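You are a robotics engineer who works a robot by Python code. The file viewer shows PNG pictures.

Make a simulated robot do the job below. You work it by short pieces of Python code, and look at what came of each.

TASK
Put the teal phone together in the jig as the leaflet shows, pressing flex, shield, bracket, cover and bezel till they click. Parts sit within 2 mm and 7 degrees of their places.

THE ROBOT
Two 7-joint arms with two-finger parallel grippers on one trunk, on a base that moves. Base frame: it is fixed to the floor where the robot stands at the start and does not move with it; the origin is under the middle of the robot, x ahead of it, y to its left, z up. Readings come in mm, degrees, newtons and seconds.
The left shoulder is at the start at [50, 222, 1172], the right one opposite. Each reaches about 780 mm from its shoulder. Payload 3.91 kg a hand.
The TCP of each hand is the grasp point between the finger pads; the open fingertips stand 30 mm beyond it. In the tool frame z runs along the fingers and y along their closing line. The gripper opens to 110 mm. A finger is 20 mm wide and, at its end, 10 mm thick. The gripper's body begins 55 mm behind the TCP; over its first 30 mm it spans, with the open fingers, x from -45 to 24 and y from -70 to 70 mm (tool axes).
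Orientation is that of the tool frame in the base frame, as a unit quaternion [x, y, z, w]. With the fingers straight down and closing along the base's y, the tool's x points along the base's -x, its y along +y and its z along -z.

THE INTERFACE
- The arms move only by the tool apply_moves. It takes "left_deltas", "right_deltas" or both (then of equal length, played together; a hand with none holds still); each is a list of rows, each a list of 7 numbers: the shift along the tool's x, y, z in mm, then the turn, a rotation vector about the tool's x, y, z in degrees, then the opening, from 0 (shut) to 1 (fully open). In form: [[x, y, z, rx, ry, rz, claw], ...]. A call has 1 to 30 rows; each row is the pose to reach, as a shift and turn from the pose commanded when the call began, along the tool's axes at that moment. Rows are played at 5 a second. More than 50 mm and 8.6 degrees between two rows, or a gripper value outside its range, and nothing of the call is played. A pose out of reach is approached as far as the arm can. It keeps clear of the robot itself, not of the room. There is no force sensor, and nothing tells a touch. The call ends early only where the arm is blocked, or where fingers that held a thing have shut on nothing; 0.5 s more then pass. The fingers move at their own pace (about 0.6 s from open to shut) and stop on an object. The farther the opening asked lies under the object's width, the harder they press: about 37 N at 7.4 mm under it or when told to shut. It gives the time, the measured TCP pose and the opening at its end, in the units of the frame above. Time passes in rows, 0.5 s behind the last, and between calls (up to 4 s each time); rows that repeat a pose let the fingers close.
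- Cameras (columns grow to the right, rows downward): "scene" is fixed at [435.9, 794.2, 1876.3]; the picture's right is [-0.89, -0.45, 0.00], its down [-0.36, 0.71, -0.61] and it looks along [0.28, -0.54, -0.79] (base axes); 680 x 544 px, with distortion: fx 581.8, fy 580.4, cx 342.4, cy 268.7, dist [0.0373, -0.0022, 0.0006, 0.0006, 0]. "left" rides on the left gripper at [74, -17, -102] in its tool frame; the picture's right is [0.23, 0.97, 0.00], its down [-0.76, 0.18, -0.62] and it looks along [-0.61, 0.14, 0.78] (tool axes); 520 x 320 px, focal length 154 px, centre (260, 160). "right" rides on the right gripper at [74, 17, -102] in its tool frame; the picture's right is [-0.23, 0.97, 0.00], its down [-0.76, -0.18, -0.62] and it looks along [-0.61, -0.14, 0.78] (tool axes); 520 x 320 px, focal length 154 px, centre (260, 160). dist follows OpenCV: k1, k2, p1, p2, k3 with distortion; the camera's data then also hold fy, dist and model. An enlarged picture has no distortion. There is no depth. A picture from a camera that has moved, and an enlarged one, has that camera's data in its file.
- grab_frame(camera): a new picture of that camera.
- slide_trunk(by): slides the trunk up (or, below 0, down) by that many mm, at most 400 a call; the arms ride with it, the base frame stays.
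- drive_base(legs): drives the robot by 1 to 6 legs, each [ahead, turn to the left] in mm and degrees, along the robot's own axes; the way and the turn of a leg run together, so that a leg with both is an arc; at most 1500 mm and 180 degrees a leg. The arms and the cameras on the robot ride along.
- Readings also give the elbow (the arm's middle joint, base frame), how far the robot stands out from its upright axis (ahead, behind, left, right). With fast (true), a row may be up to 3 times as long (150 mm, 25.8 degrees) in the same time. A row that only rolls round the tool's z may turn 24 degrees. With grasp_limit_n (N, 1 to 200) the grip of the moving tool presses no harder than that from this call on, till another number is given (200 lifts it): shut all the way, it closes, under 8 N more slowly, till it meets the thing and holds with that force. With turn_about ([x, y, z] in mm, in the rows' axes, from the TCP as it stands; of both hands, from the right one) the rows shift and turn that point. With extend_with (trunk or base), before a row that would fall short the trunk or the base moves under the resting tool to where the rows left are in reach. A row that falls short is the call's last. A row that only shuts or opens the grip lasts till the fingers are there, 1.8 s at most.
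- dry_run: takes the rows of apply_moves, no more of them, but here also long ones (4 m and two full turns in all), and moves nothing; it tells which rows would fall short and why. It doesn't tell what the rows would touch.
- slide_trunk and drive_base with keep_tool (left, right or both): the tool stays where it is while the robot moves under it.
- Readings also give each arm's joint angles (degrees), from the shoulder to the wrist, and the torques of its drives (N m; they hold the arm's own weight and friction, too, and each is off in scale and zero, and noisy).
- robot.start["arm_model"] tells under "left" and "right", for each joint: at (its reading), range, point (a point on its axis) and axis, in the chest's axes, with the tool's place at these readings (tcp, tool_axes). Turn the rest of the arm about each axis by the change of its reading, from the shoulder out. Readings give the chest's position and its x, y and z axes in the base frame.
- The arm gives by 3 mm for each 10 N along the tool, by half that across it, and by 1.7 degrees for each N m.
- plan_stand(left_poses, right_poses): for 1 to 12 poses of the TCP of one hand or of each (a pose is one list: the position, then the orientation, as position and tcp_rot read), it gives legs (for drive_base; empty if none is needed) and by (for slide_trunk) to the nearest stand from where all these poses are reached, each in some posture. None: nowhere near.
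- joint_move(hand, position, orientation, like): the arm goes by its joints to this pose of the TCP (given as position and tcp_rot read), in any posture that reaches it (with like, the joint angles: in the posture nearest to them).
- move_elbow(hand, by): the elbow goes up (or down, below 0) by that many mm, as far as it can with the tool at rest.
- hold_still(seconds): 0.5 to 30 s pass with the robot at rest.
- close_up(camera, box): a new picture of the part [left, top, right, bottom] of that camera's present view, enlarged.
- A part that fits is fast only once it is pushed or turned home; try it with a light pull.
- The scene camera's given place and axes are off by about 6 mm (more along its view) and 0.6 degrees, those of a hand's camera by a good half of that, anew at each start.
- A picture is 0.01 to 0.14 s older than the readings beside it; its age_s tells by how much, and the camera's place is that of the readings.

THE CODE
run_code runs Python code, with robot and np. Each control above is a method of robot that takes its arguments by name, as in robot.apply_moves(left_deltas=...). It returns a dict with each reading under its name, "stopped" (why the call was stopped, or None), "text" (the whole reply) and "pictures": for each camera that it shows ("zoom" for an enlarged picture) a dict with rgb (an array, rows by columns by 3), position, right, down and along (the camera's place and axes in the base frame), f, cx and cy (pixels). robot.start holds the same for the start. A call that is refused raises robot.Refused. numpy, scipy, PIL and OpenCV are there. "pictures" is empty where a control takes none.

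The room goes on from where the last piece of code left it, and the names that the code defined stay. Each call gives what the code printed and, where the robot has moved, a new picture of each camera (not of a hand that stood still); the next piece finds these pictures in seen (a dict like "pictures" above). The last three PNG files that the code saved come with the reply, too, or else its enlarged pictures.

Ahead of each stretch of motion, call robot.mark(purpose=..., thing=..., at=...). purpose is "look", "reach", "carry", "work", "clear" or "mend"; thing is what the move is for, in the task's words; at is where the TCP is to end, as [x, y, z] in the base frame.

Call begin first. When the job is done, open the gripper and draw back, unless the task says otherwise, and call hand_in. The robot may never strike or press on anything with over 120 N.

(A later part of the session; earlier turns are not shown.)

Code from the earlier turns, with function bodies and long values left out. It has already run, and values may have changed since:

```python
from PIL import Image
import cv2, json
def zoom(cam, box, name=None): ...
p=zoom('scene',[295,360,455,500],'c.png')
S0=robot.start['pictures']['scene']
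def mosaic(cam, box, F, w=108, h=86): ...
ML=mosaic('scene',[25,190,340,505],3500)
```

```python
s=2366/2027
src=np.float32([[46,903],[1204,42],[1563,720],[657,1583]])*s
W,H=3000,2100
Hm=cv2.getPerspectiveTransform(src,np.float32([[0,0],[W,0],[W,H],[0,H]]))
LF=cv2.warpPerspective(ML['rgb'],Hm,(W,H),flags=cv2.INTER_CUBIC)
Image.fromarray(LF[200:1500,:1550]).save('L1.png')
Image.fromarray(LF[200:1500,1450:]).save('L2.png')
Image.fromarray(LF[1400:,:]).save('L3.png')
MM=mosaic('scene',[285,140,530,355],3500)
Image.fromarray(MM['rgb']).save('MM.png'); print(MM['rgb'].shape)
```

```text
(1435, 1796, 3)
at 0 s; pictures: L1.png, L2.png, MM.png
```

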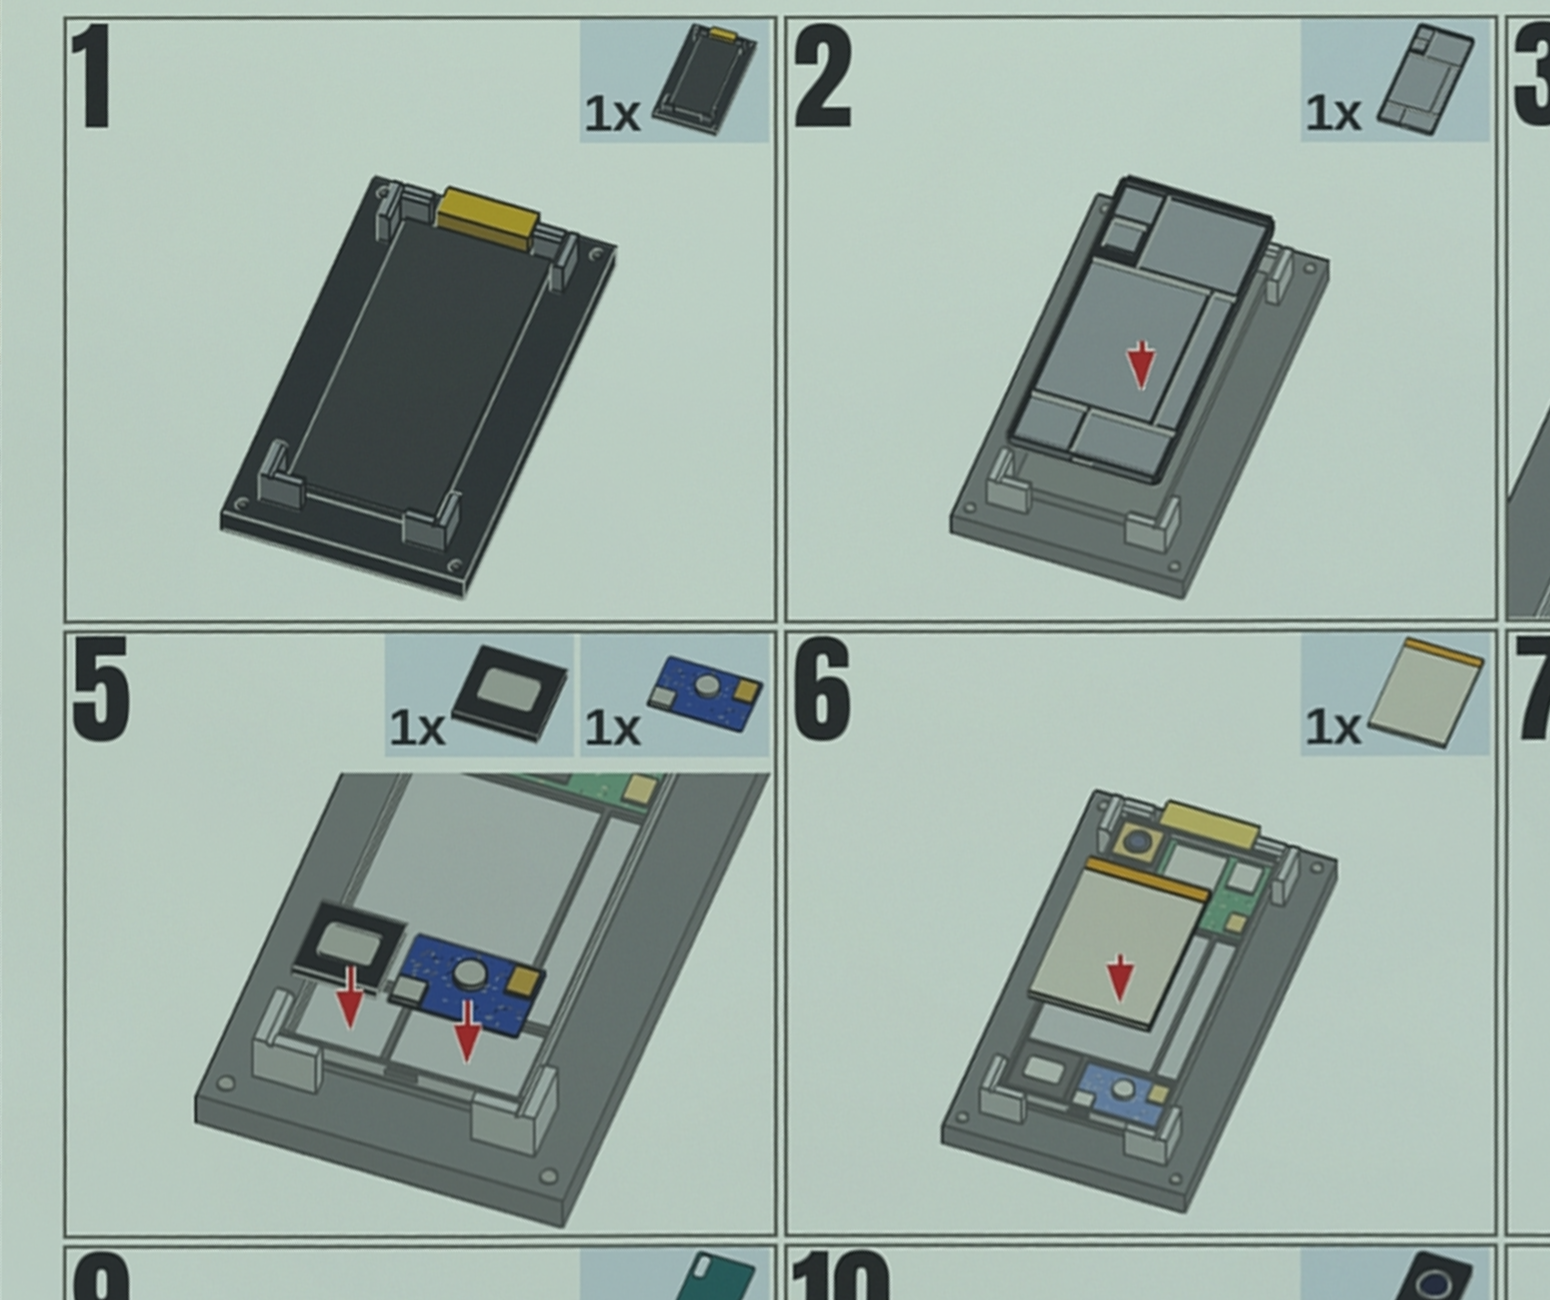

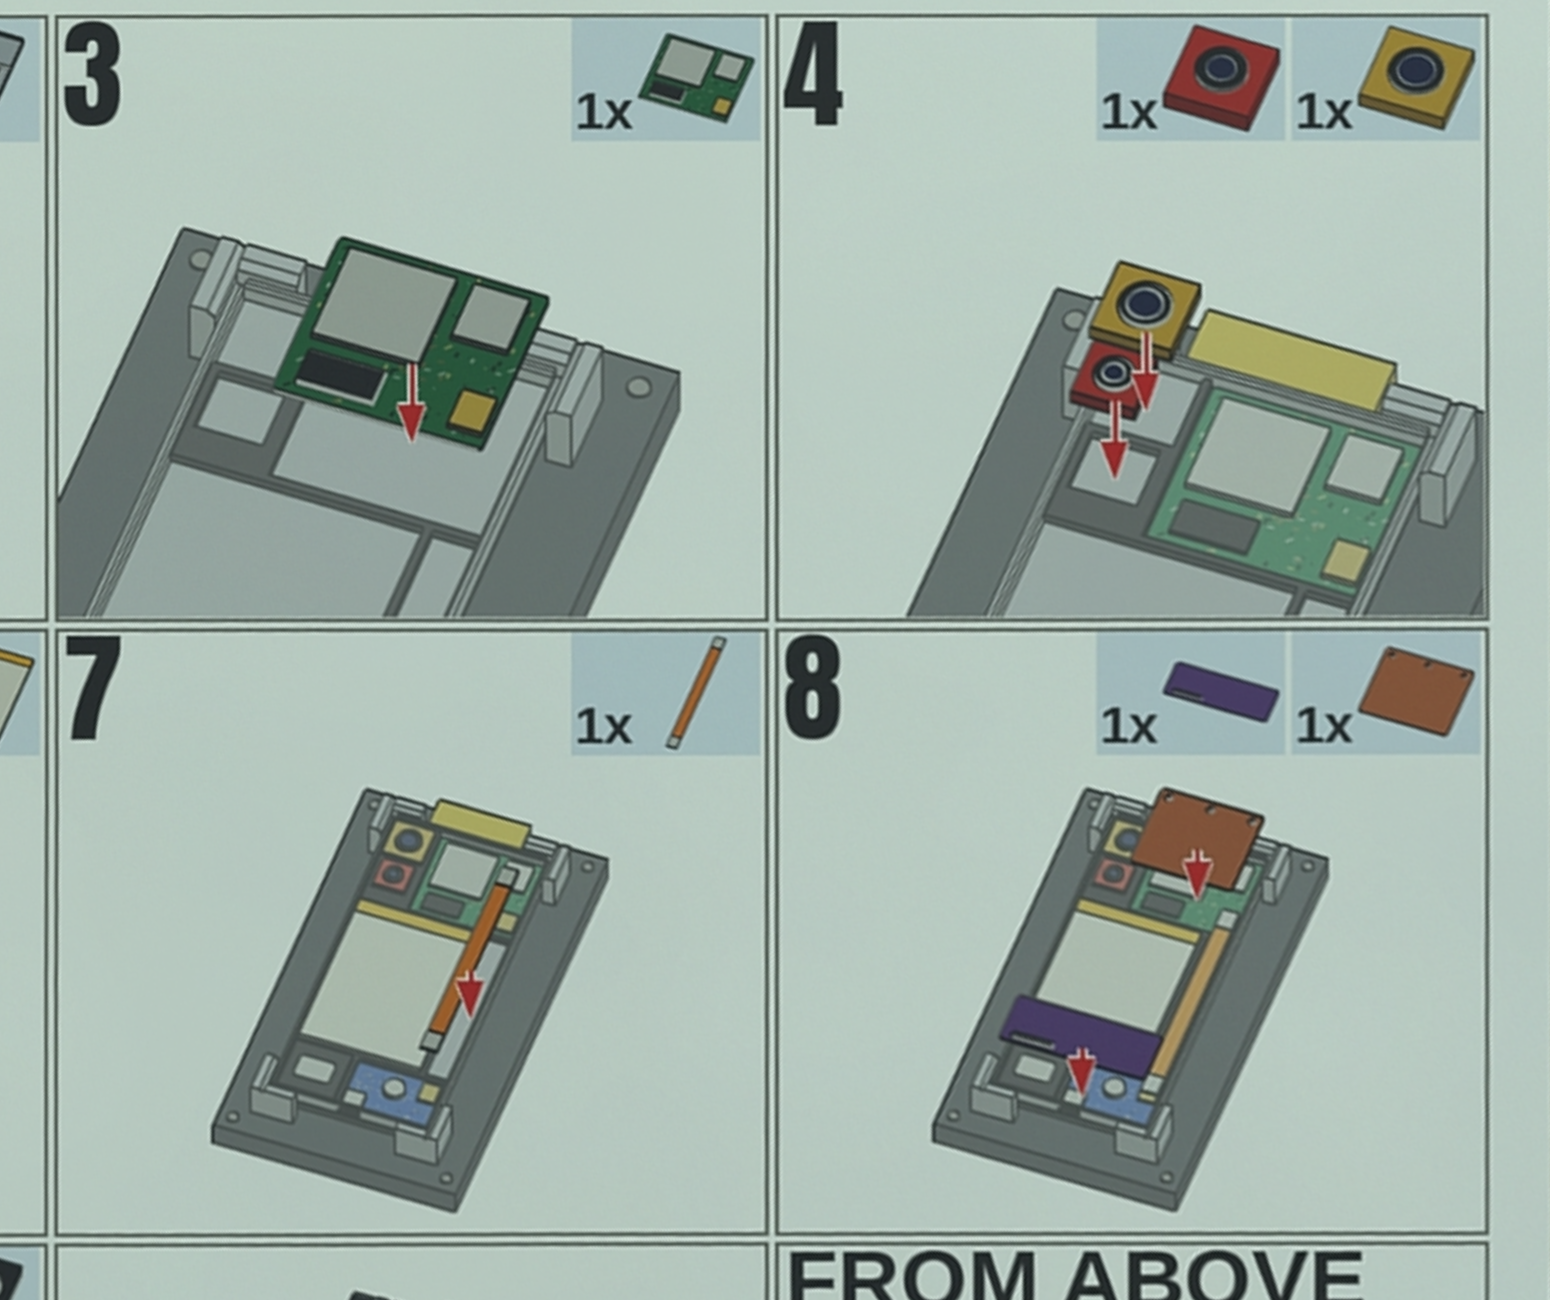

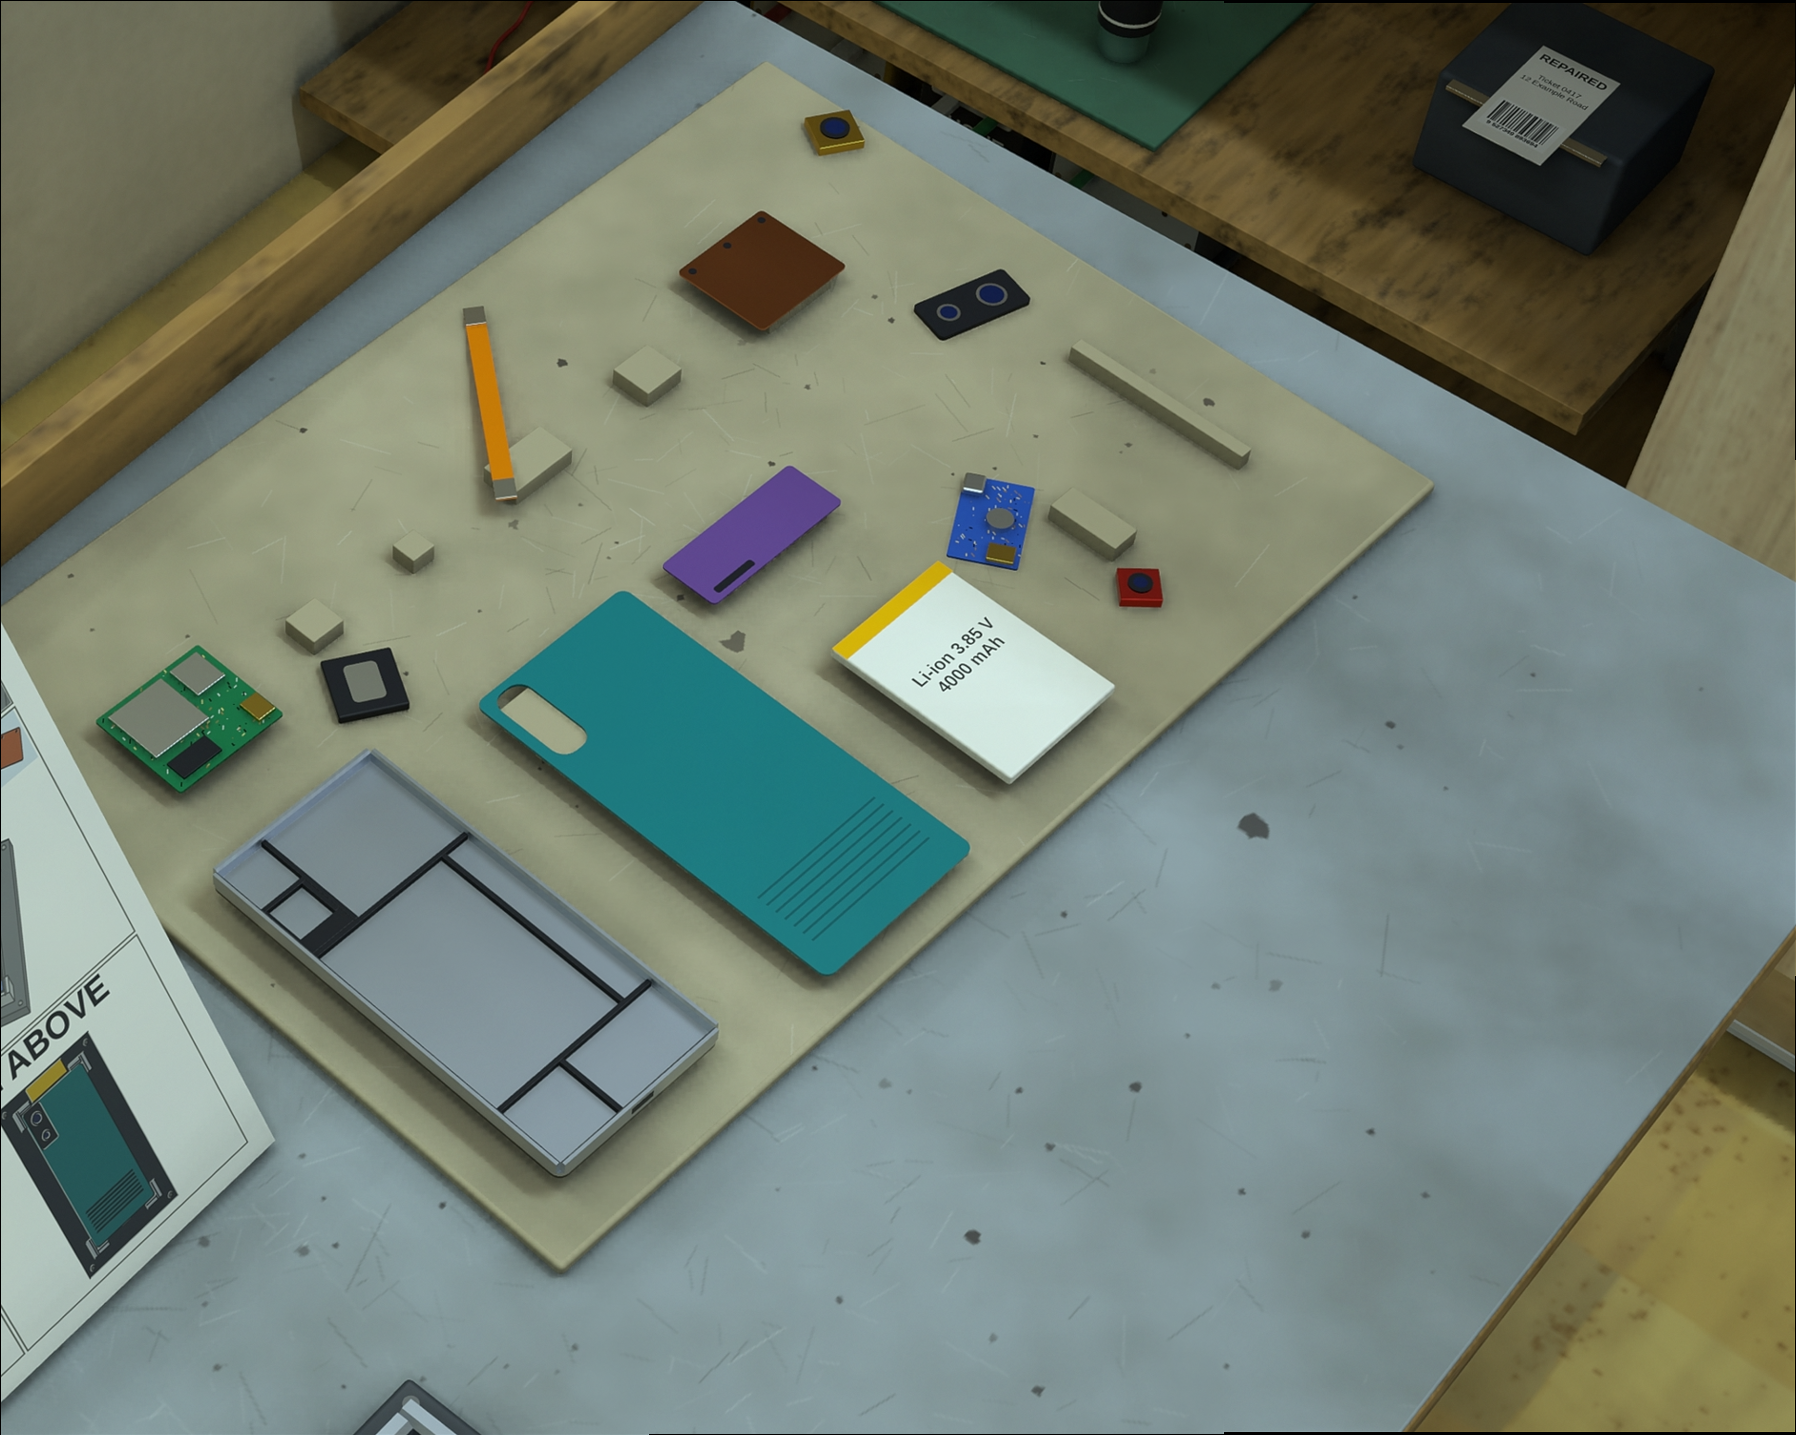

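View /workdir/runs/start0/L1.png

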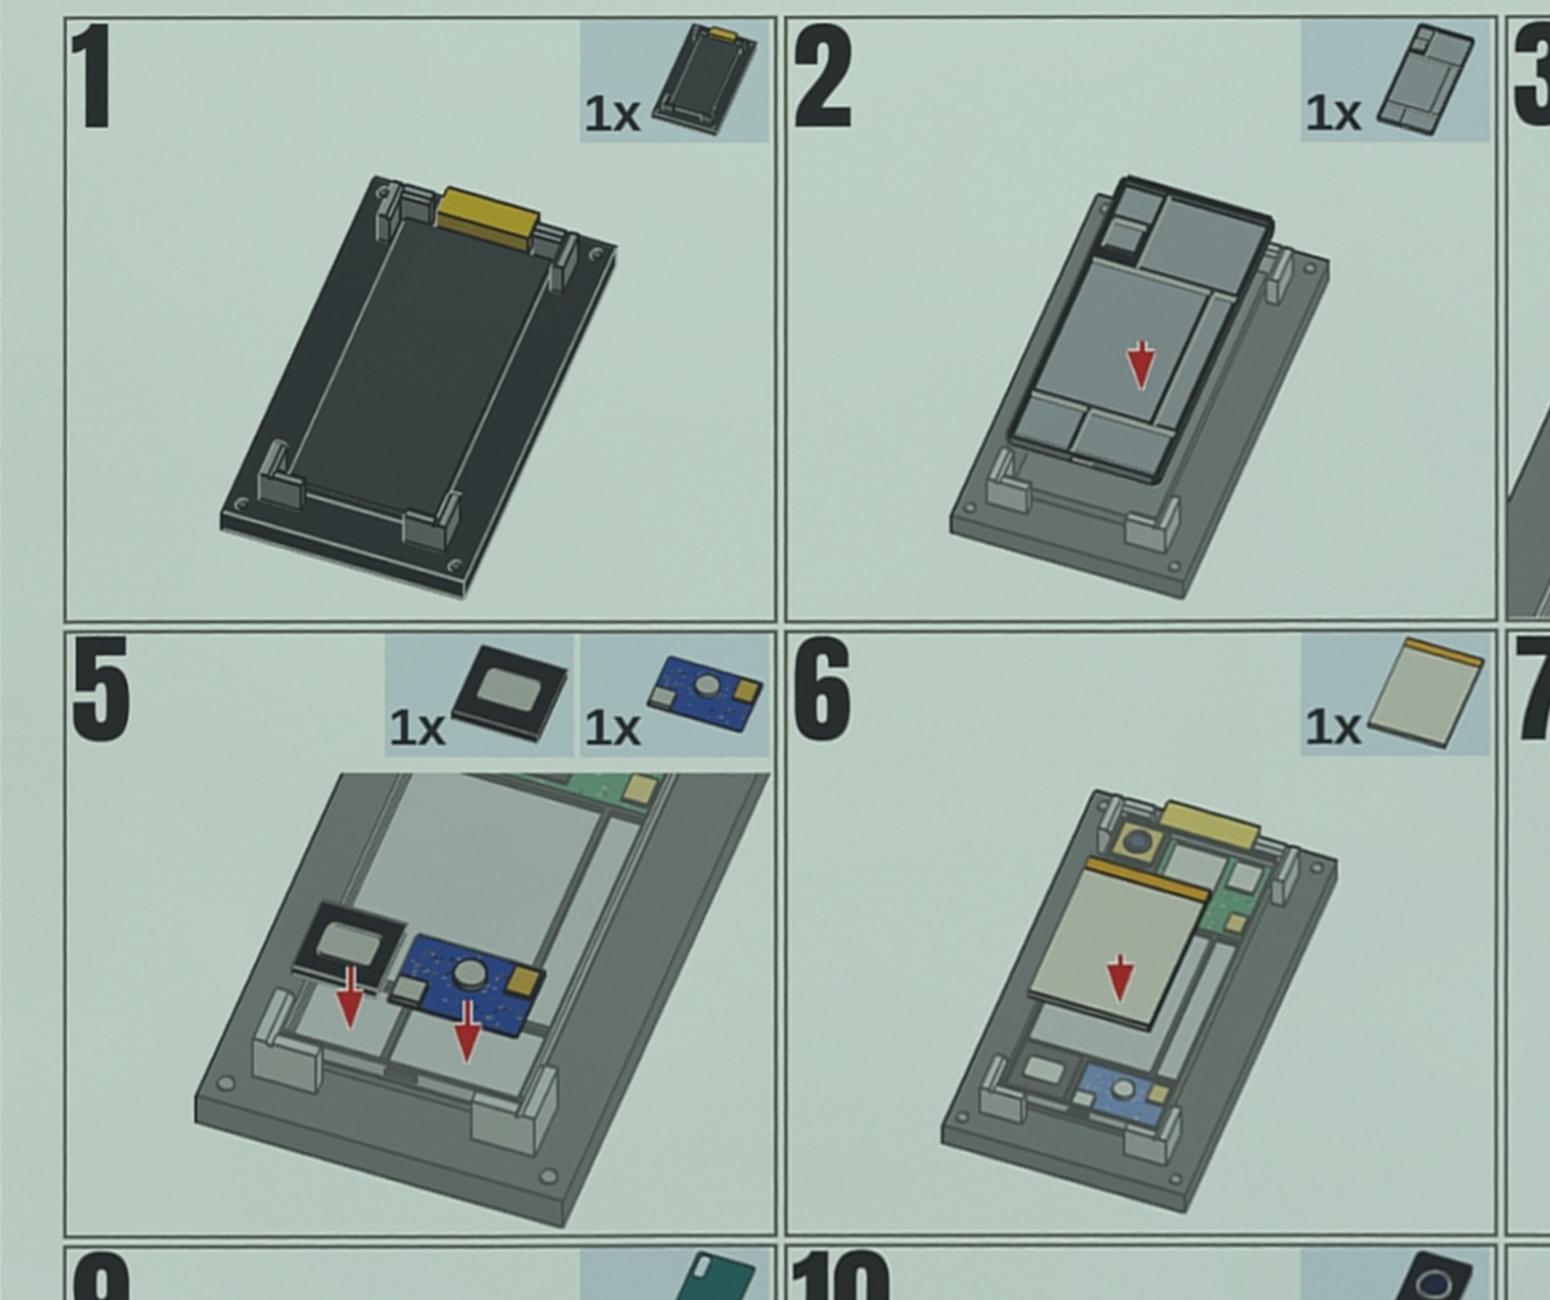

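View /workdir/runs/start0/L2.png

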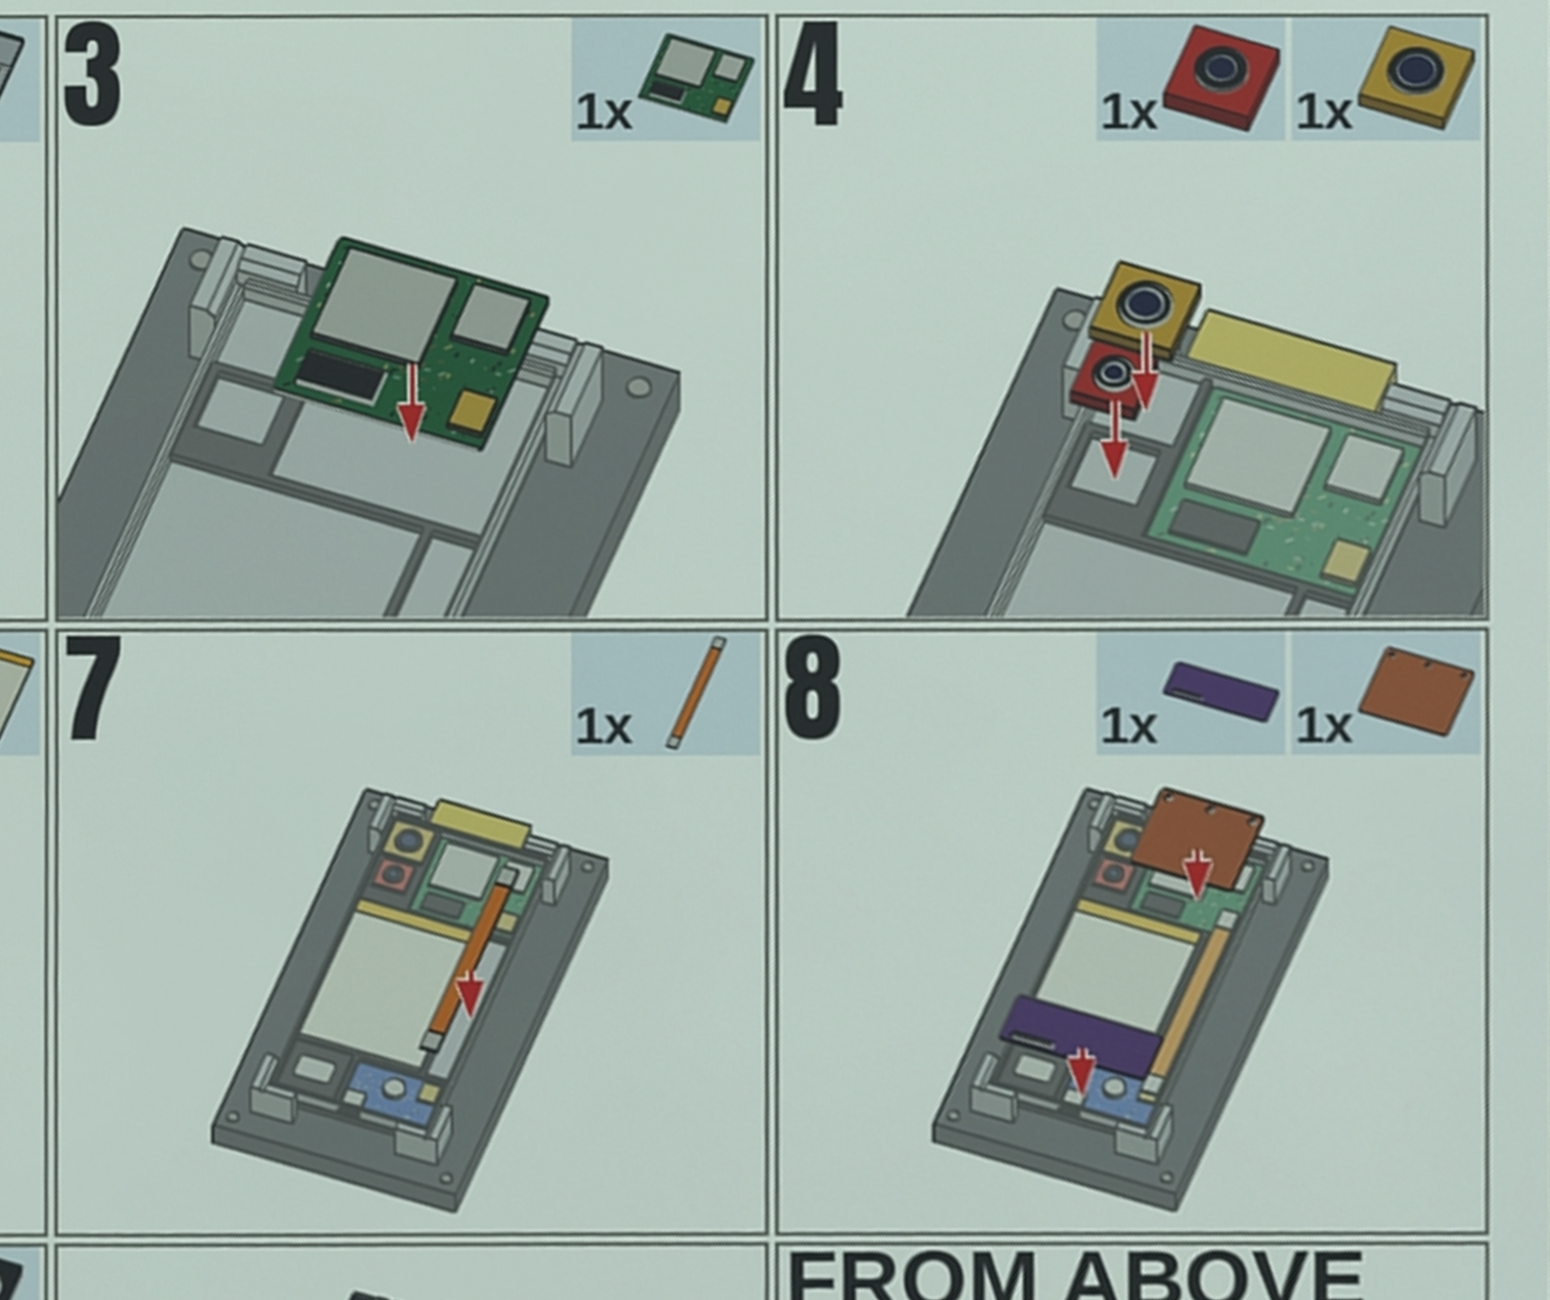

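View /workdir/runs/start0/L3.png

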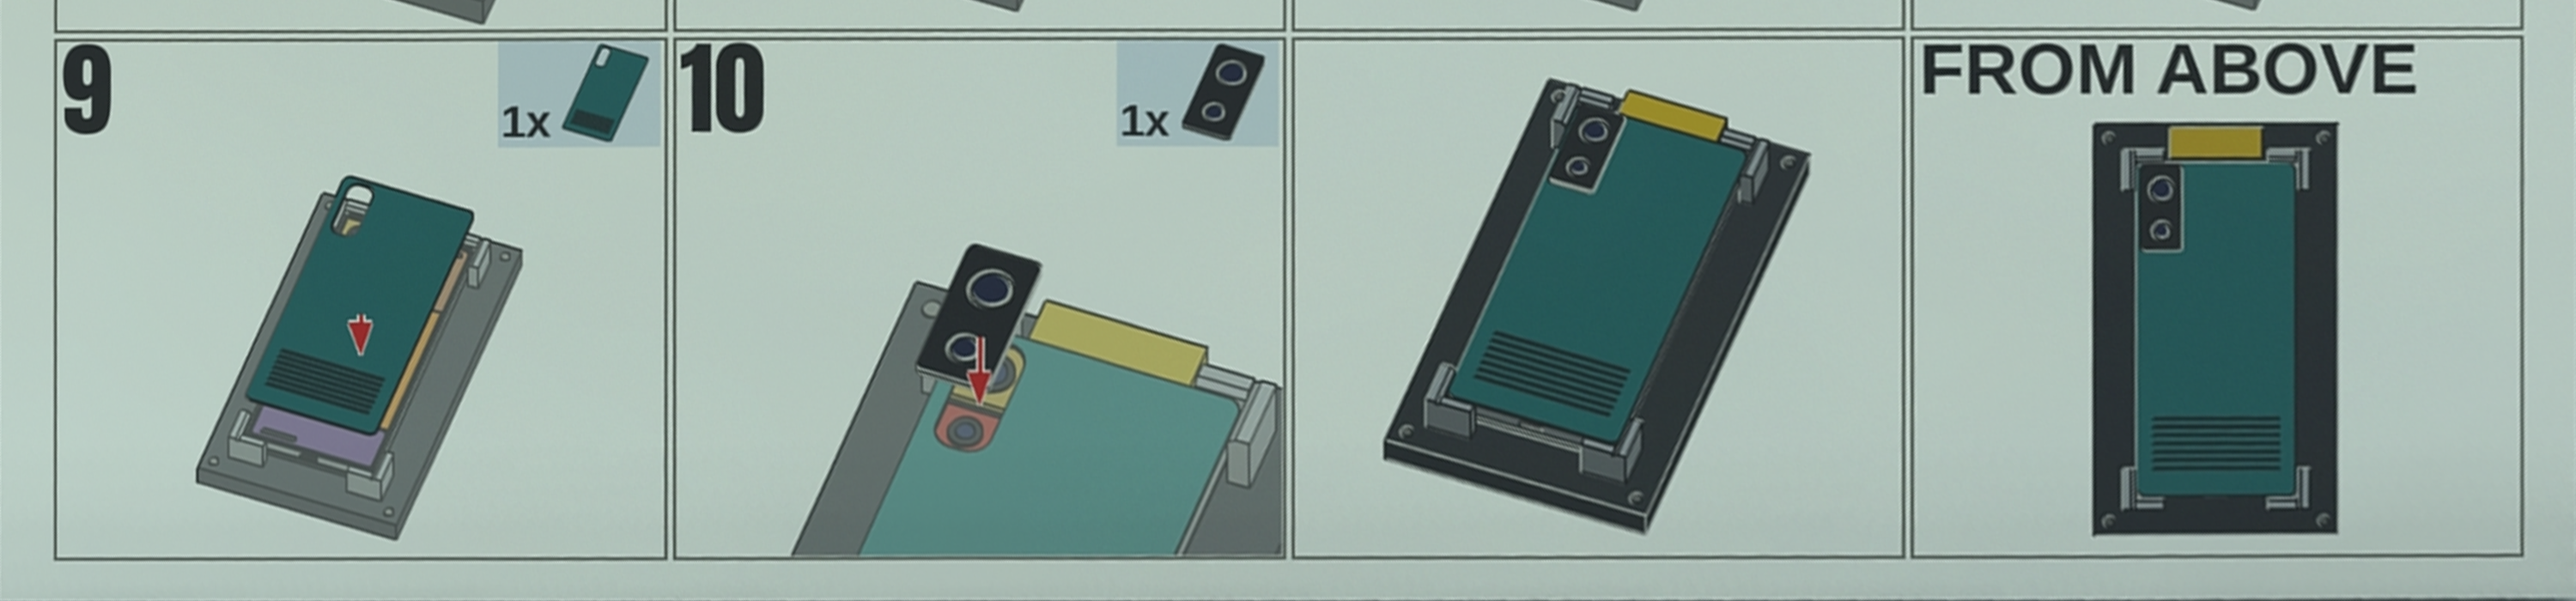

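View /workdir/runs/start0/MM.png

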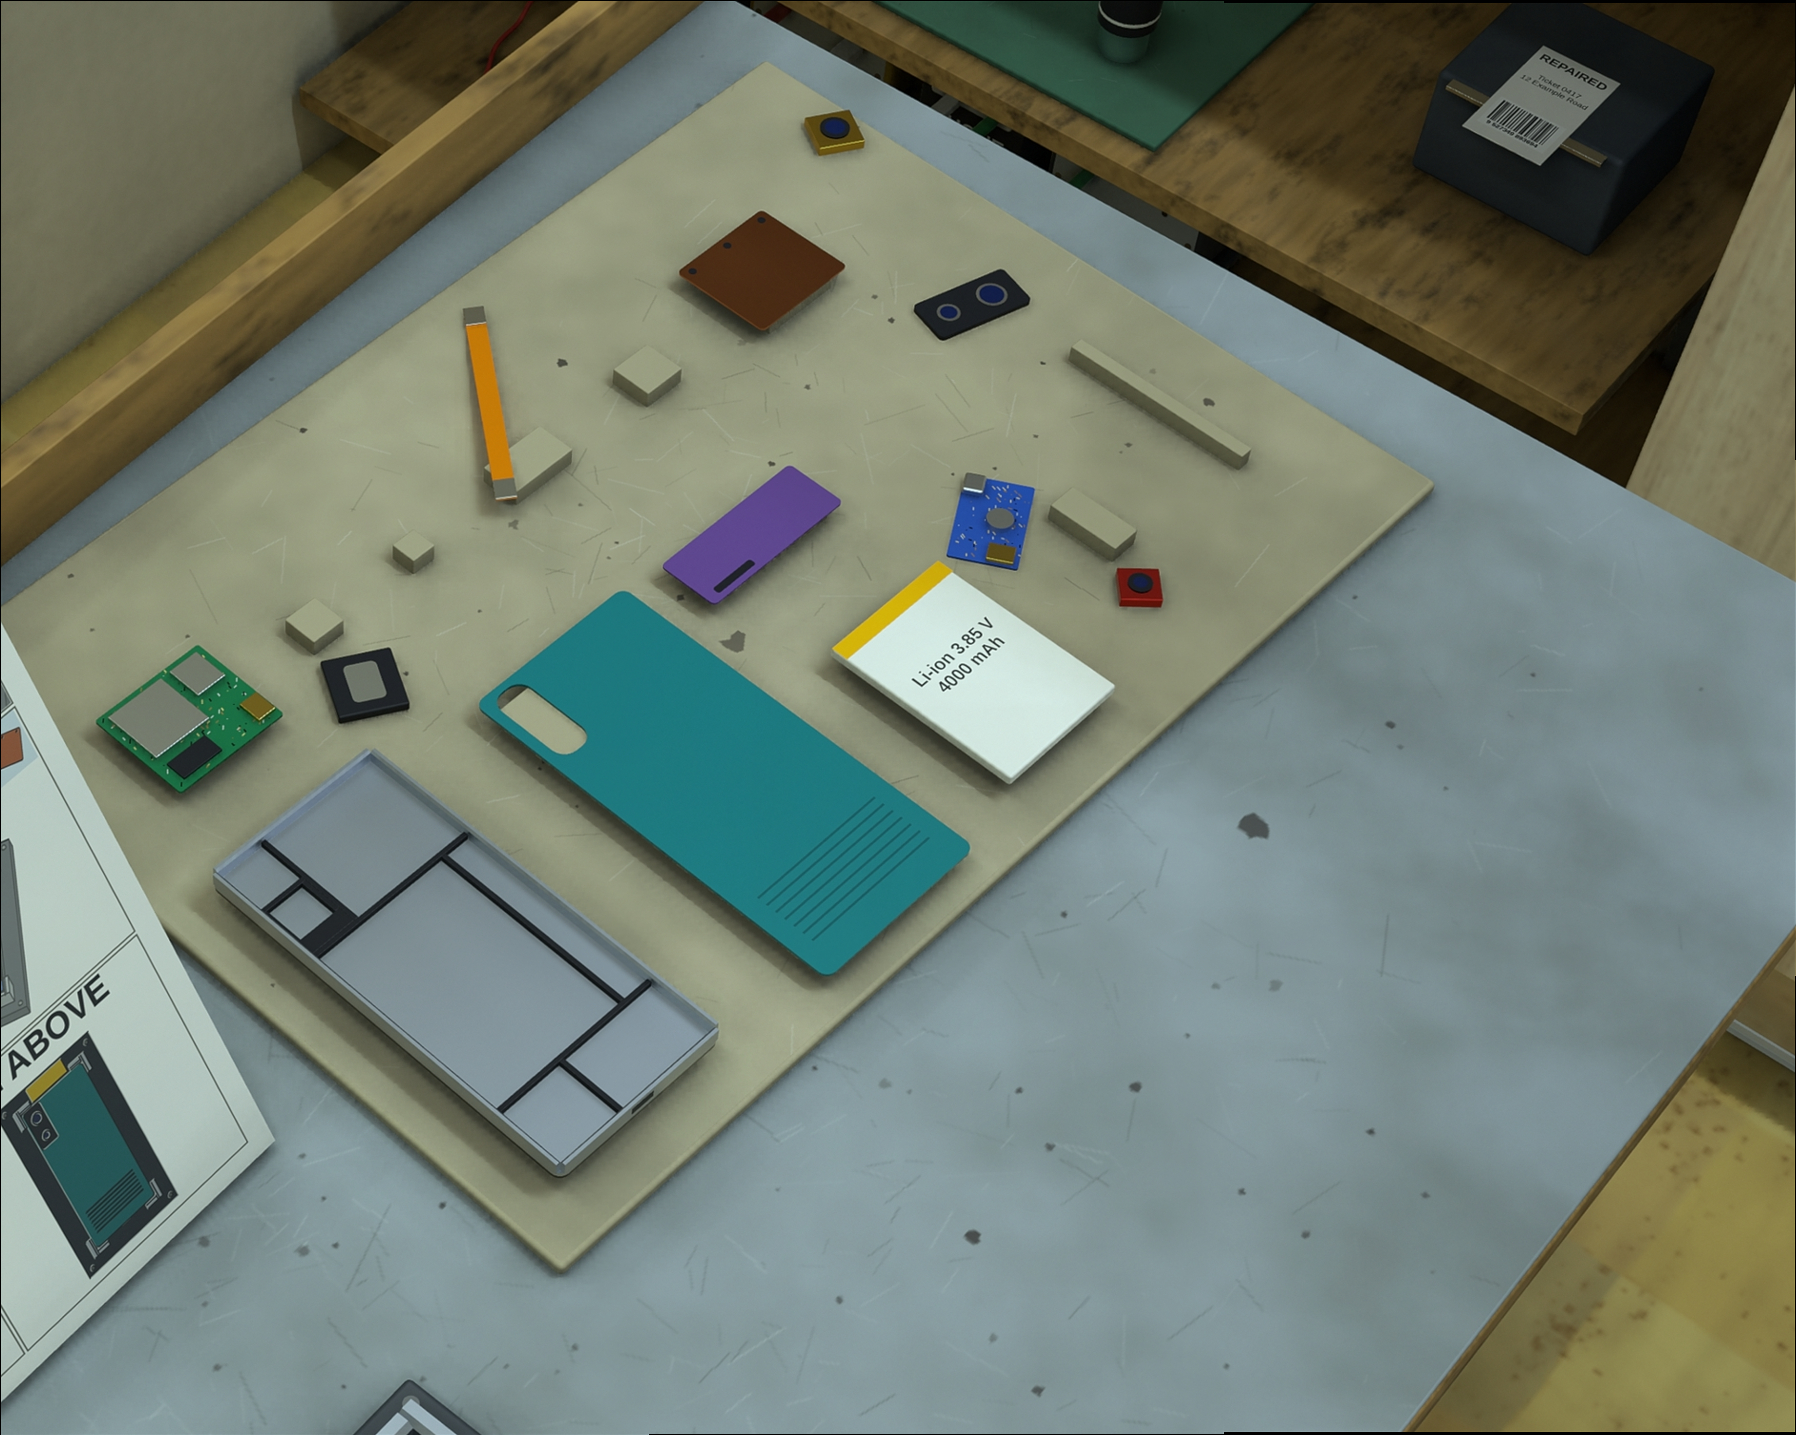

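```python
SZ={'scene':(680,544),'left':(520,320),'right':(520,320)}
def mosaic(cam, box, F=None, z=6.0):
    Wc,Hc=SZ[cam]
    w=int(np.ceil(Wc/z)); h=int(np.ceil(Hc/z))
    if cam=='scene': w=int(w*0.95); h=int(h*0.95)
    if F is None: F={'scene':583.33,'left':154,'right':154}[cam]*z
    x0,y0,x1,y1=[int(round(v)) for v in box]
    x0=max(x0,0);y0=max(y0,0);x1=min(x1,Wc);y1=min(y1,Hc)
    def st(a,b,w,M):
        if b-a<=w: 
            return [int(np.clip((a+b-w)//2,0,M-w))]
        n=int(np.ceil((b-a-w)/(w-6)))+1
        return [int(round(v)) for v in np.linspace(a,b-w,n)]
    tiles=[zoom(cam,[x,y,x+w,y+h]) for y in st(y0,y1,h,Hc) for x in st(x0,x1,w,Wc)]
    ext=np.array([[(0-t['cx'])/t['f'],(0-t['cy'])/t['f'],(t['rgb'].shape[1]-t['cx'])/t['f'],(t['rgb'].shape[0]-t['cy'])/t['f']] for t in tiles])
    cx=-ext[:,0].min()*F; cy=-ext[:,1].min()*F
    W=int(ext[:,2].max()*F+cx); H=int(ext[:,3].max()*F+cy)
    acc=np.zeros((H,W,3),np.float32); wt=np.zeros((H,W),np.float32)
    for t in tiles:
        s=F/t['f']
        M=np.array([[s,0,cx-s*t['cx']],[0,s,cy-s*t['cy']]])
        hh,ww=t['rgb'].shape[:2]
        m=(np.minimum.outer(np.minimum(np.arange(hh),np.arange(hh)[::-1]),np.minimum(np.arange(ww),np.arange(ww)[::-1]))-2).clip(0,30).astype(np.float32)
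        mw=cv2.warpAffine(m,M,(W,H))
        acc+=cv2.warpAffine(t['rgb'].astype(np.float32),M,(W,H),flags=cv2.INTER_CUBIC)*mw[...,None]; wt+=mw
    out=dict(tiles[0]); out.update(rgb=(acc/np.maximum(wt,1e-6)[...,None]).clip(0,255).astype(np.uint8),f=F,cx=cx,cy=cy,cam=cam)
    out['tiles']=[{k:v for k,v in t.items() if k!='rgb'} for t in tiles]
    return out
def save(a,n): Image.fromarray(a['rgb'] if isinstance(a,dict) else a).save(n)
R0=mosaic('right',[170,55,520,215]); save(R0,'a.png')
L0=mosaic('left',[100,30,410,215]); save(L0,'b.png')
for t in R0['tiles'][:3]: print(t)
print({k:v for k,v in robot.start['pictures']['right'].items() if k!='rgb'})
print({k:v for k,v in robot.start['pictures']['left'].items() if k!='rgb'})
r=robot.close_up(camera='right',box=[0,0,87,54]); print(r.keys(), r['text'])
print(robot.start['right_tcp_rot'],robot.start['right_position'])
```

```text
{'position': array([ 250.5,  -82.8, 1329.9]), 'right': array([ 2.273e-01,  9.738e-01, -8.000e-04]), 'down': array([ 0.7625, -0.1775,  0.6222]), 'along': array([ 0.6058, -0.142 , -0.7829]), 'f': 914.9, 'cx': 535.6, 'cy': 622.2, 'age_s': 0.025}
{'position': array([ 250.5,  -82.8, 1329.9]), 'right': array([ 2.273e-01,  9.738e-01, -8.000e-04]), 'down': array([ 0.7625, -0.1775,  0.6222]), 'along': array([ 0.6058, -0.142 , -0.7829]), 'f': 914.9, 'cx': 144.4, 'cy': 622.2, 'age_s': 0.025}
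{'position': array([ 250.5,  -82.8, 1329.9]), 'right': array([ 2.273e-01,  9.738e-01, -8.000e-04]), 'down': array([ 0.7625, -0.1775,  0.6222]), 'along': array([ 0.6058, -0.142 , -0.7829]), 'f': 914.9, 'cx': -246.7, 'cy': 622.2, 'age_s': 0.025}
{'position': array([ 250.5,  -82.8, 1329.9]), 'right': array([ 2.273e-01,  9.738e-01, -8.000e-04]), 'down': array([ 0.7625, -0.1775,  0.6222]), 'along': array([ 0.6058, -0.142 , -0.7829]), 'f': 154.4, 'cx': 260.0, 'cy': 160.0, 'age_s': 0.025}
{'position': array([ 224.4,  146.2, 1319. ]), 'right': array([-0.2267,  0.974 ,  0.001 ]), 'down': array([0.763 , 0.177 , 0.6218]), 'along': array([ 0.6054,  0.1418, -0.7831]), 'f': 154.4, 'cx': 260.0, 'cy': 160.0, 'age_s': 0.044}
dict_keys(['stopped', 'text', '5.93 times; it has an f, cx and cy of its own', 'pictures']) 5.93 times; it has an f, cx and cy of its own
[-0.001, 1.0, 0.0, 0.0] [327.3, -100.1, 1228.2]
at 0 s; pictures: b.png
```

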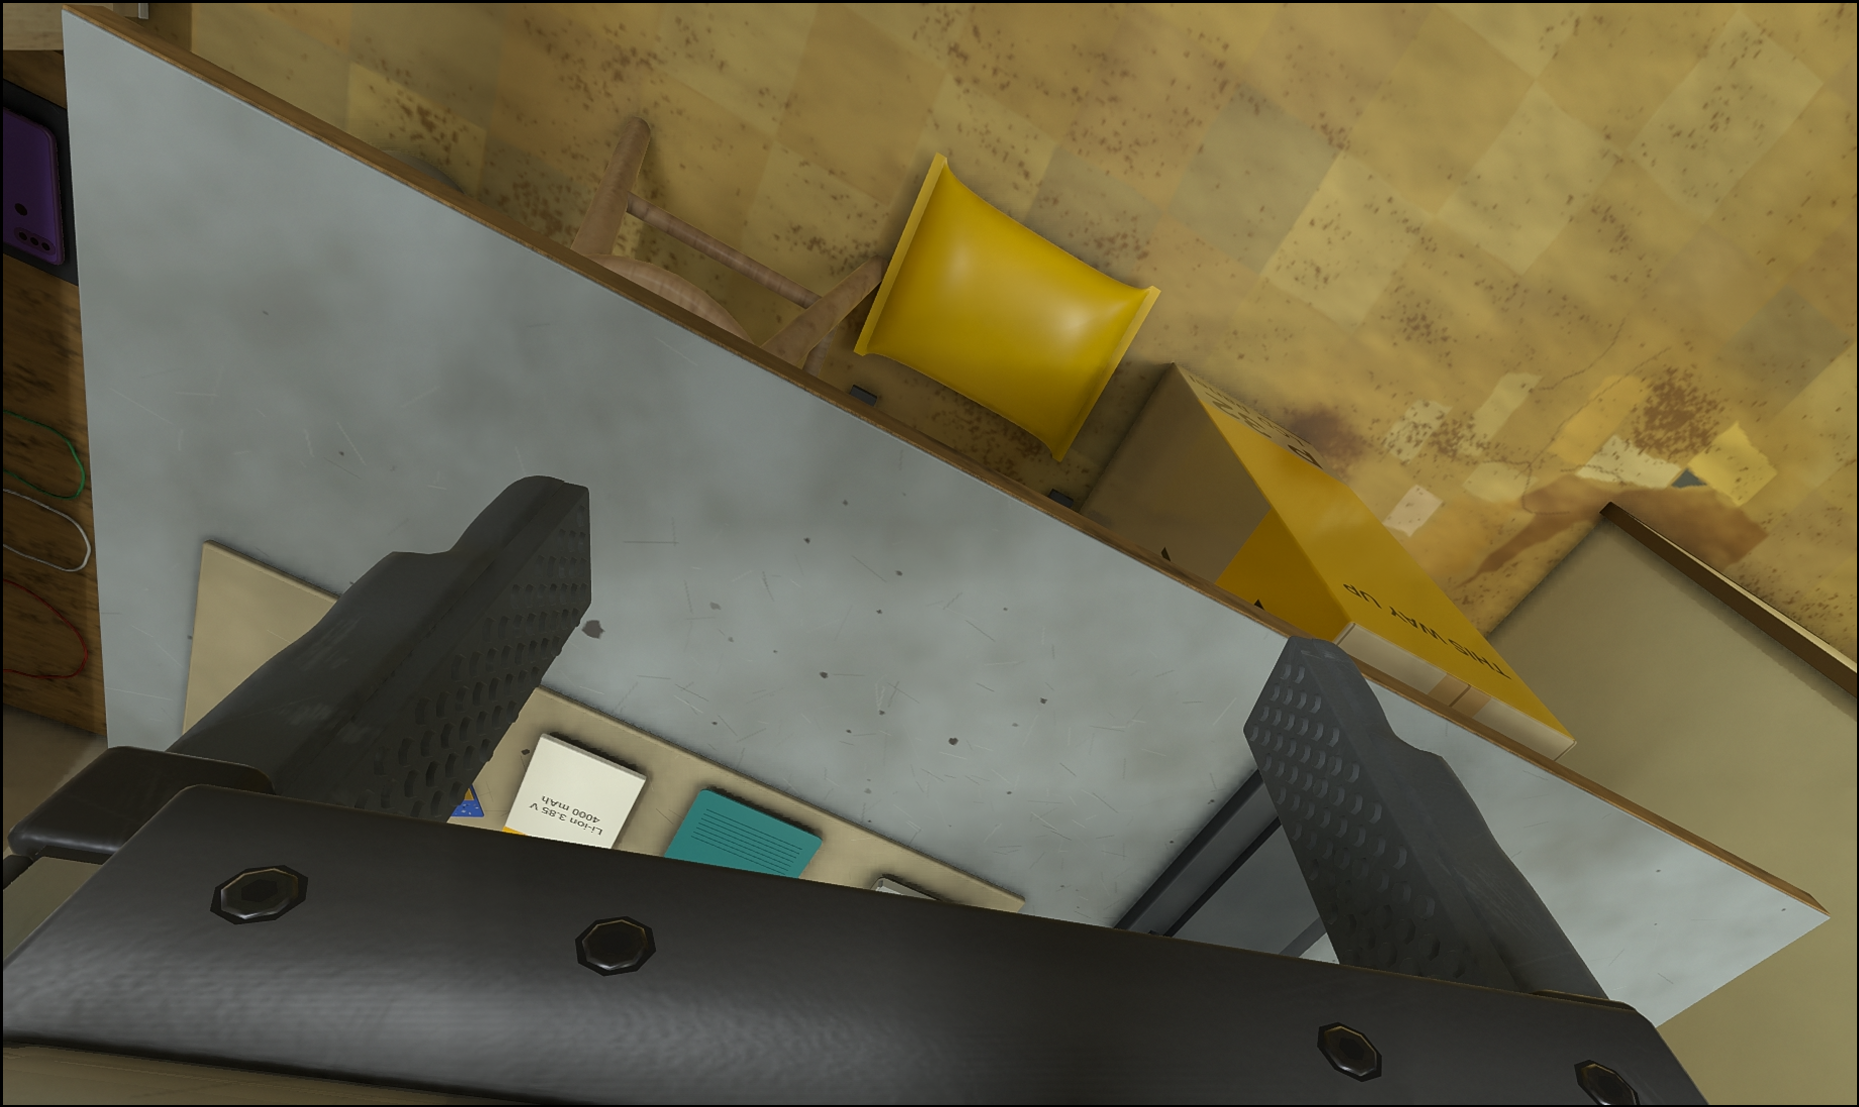

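View /workdir/runs/start0/a.png

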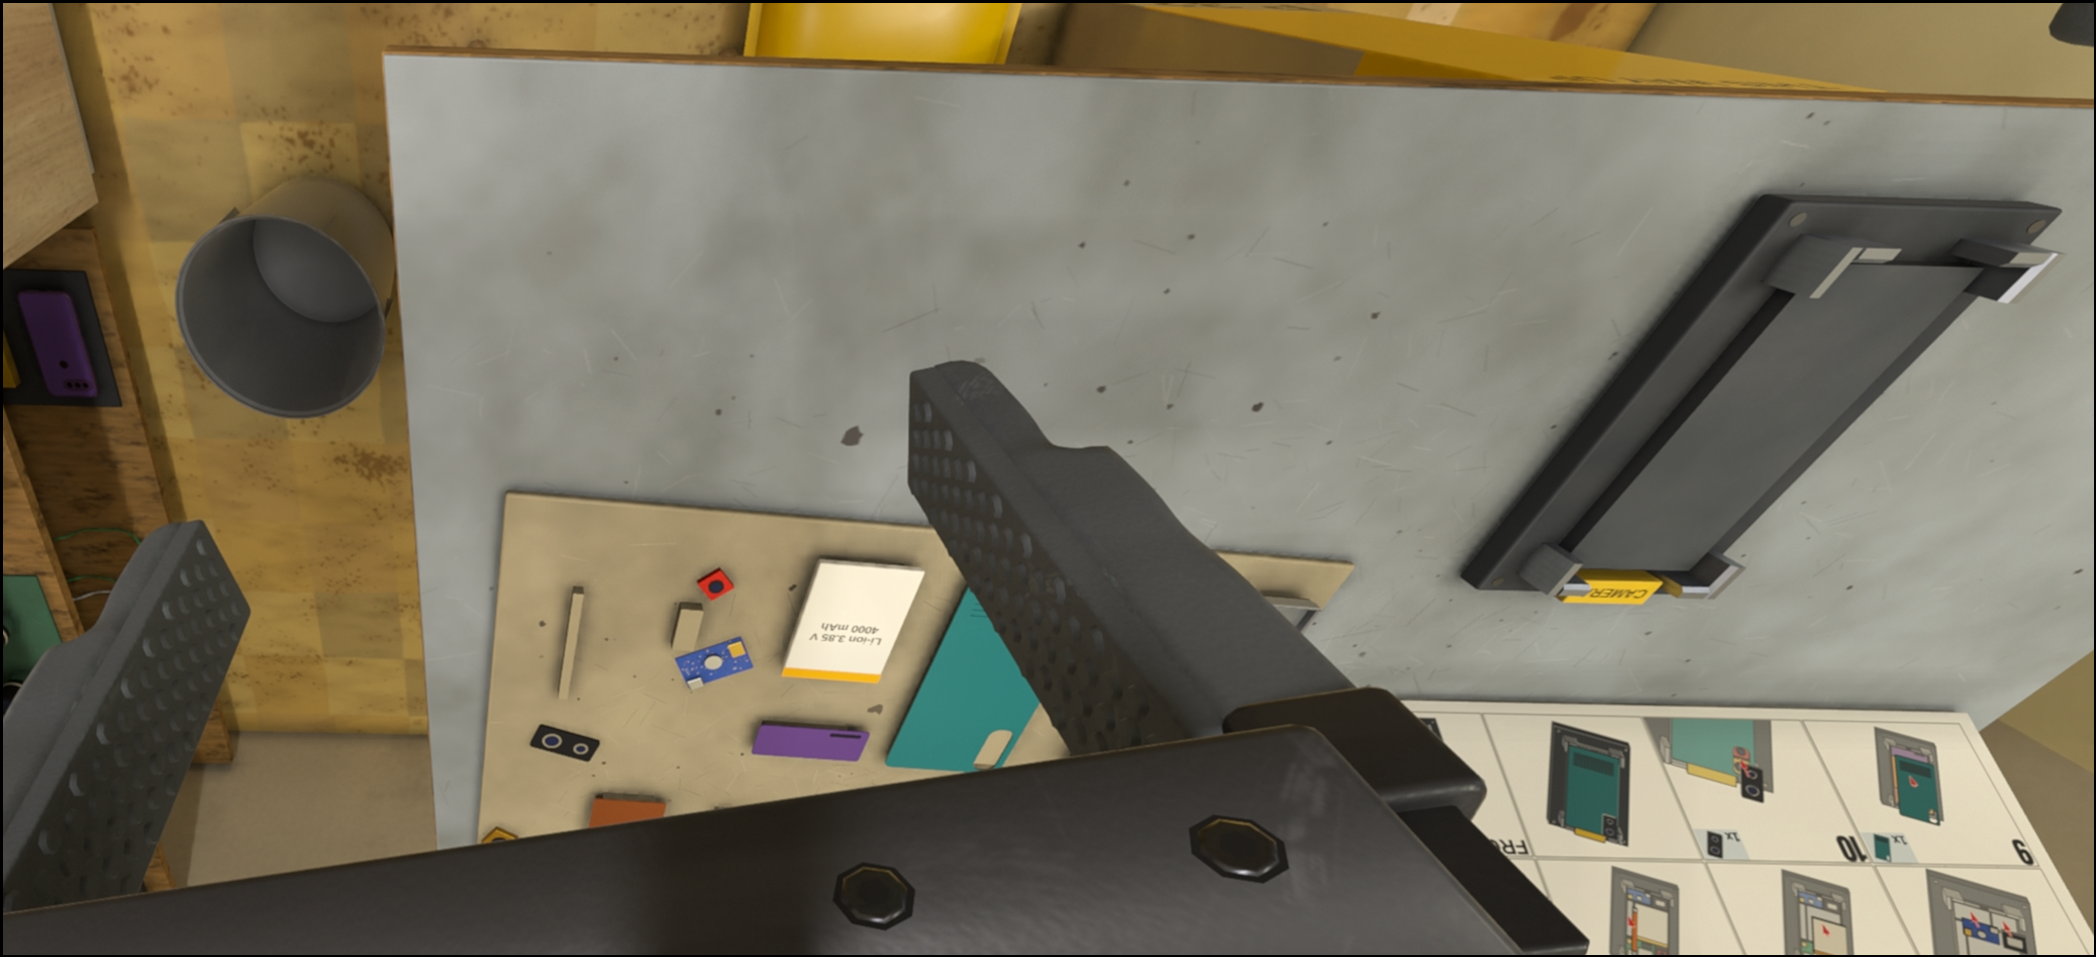

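```python
from scipy.spatial.transform import Rotation as Rot
from scipy.optimize import least_squares
np.set_printoptions(precision=2,suppress=True,linewidth=160)
def Rc(p):
    R=np.stack([p['right'],p['down'],p['along']],1); U,_,V=np.linalg.svd(R); return U@V
def ray(p,uv):
    d=Rc(p)@np.array([(uv[0]-p['cx'])/p['f'],(uv[1]-p['cy'])/p['f'],1.]); return d/np.linalg.norm(d)
def proj(p,X):
    X=np.asarray(X,float); c=(X-p['position'])@Rc(p)
    return np.stack([p['cx']+p['f']*c[...,0]/c[...,2],p['cy']+p['f']*c[...,1]/c[...,2]],-1)
def onz(p,uv,z):
    d=ray(p,uv); return p['position']+d*(z-p['position'][2])/d[2]
def tri(obs):
    A=np.zeros((3,3));b=np.zeros(3)
    for p,uv in obs:
        d=ray(p,uv);M=np.eye(3)-np.outer(d,d);A+=M;b+=M@p['position']
    X=np.linalg.solve(A,b)
    return X,[round(float(np.linalg.norm(np.cross(X-p['position'],ray(p,uv)))),2) for p,uv in obs]
pts=[((1254,826),(852,436),(593,628)),((972,1237),(1257,407),(953,741)),((1135,1087),(1101,389),(824,675)),((1370,1131),(1082,245),(807,540)),((1305,1234),(1191,237),(899,573)),((1038,1390),(1375,315),(1043,700))]
for a,b,c in pts:
    print(tri([(MM,a),(R0,b),(L0,c)]), tri([(R0,b),(L0,c)])[0], tri([(MM,a),(R0,b)])[0])
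print(tri([(MM,(1209,402)),(R0,(542,624))]))
def ortho(p,x0,x1,y0,y1,z,res=0.5,grid=None):
    # top view: up = +x, left = +y
    xs=np.arange(x1,x0,-res); ys=np.arange(y1,y0,-res)
    X=np.stack(list(np.meshgrid(xs,ys,indexing='ij'))+[np.full((len(xs),len(ys)),z)],-1)
    uv=proj(p,X).astype(np.float32)
    im=cv2.remap(p['rgb'],uv[...,0],uv[...,1],cv2.INTER_CUBIC)
    if grid:
        im=im.copy()
        for x in np.arange(np.ceil(x0/grid)*grid,x1,grid):
            r=int(round((x1-x)/res)); cv2.line(im,(0,r),(12,r),(255,0,0),1); cv2.putText(im,'%d'%x,(14,r+4),0,0.4,(255,0,0),1)
            for y in np.arange(np.ceil(y0/grid)*grid,y1,grid):
                cv2.circle(im,(int(round((y1-y)/res)),r),1,(255,0,0),-1)
        for y in np.arange(np.ceil(y0/grid)*grid,y1,grid):
            c=int(round((y1-y)/res)); cv2.line(im,(c,0),(c,10),(255,0,0),1); cv2.putText(im,'%d'%y,(c-12,22),0,0.4,(255,0,0),1)
    return im
SA=mosaic('scene',[270,130,625,510]); print(SA['rgb'].shape)
```

```text
(array([484.27,  19.37, 918.57]), [1.64, 2.71, 2.86]) [490.24  19.51 909.67] [484.21  17.89 919.54]
(array([513.88, 209.47, 914.65]), [2.26, 3.22, 1.01]) [517.94 210.96 910.5 ] [514.16 209.14 915.03]
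(array([486.53, 134.85, 916.42]), [2.16, 3.15, 1.48]) [491.41 136.19 910.35] [486.67 133.99 916.68]
(array([414.55, 117.32, 917.67]), [2.84, 3.47, 1.28]) [418.63 118.28 911.71] [414.58 116.5  917.79]
(array([421.71, 162.27, 916.75]), [3.06, 3.59, 0.76]) [425.42 163.34 912.09] [421.82 161.82 916.85]
(array([477.33, 250.18, 914.53]), [2.81, 3.54, 0.81]) [480.35 251.16 911.91] [477.63 250.27 915.  ]
(array([ 558.42, -154.52,  928.8 ]), [0.41, 0.41])
(2285, 2122, 3)
at 0 s; pictures: 088_zoom.png, 089_zoom.png, 090_zoom.png
```

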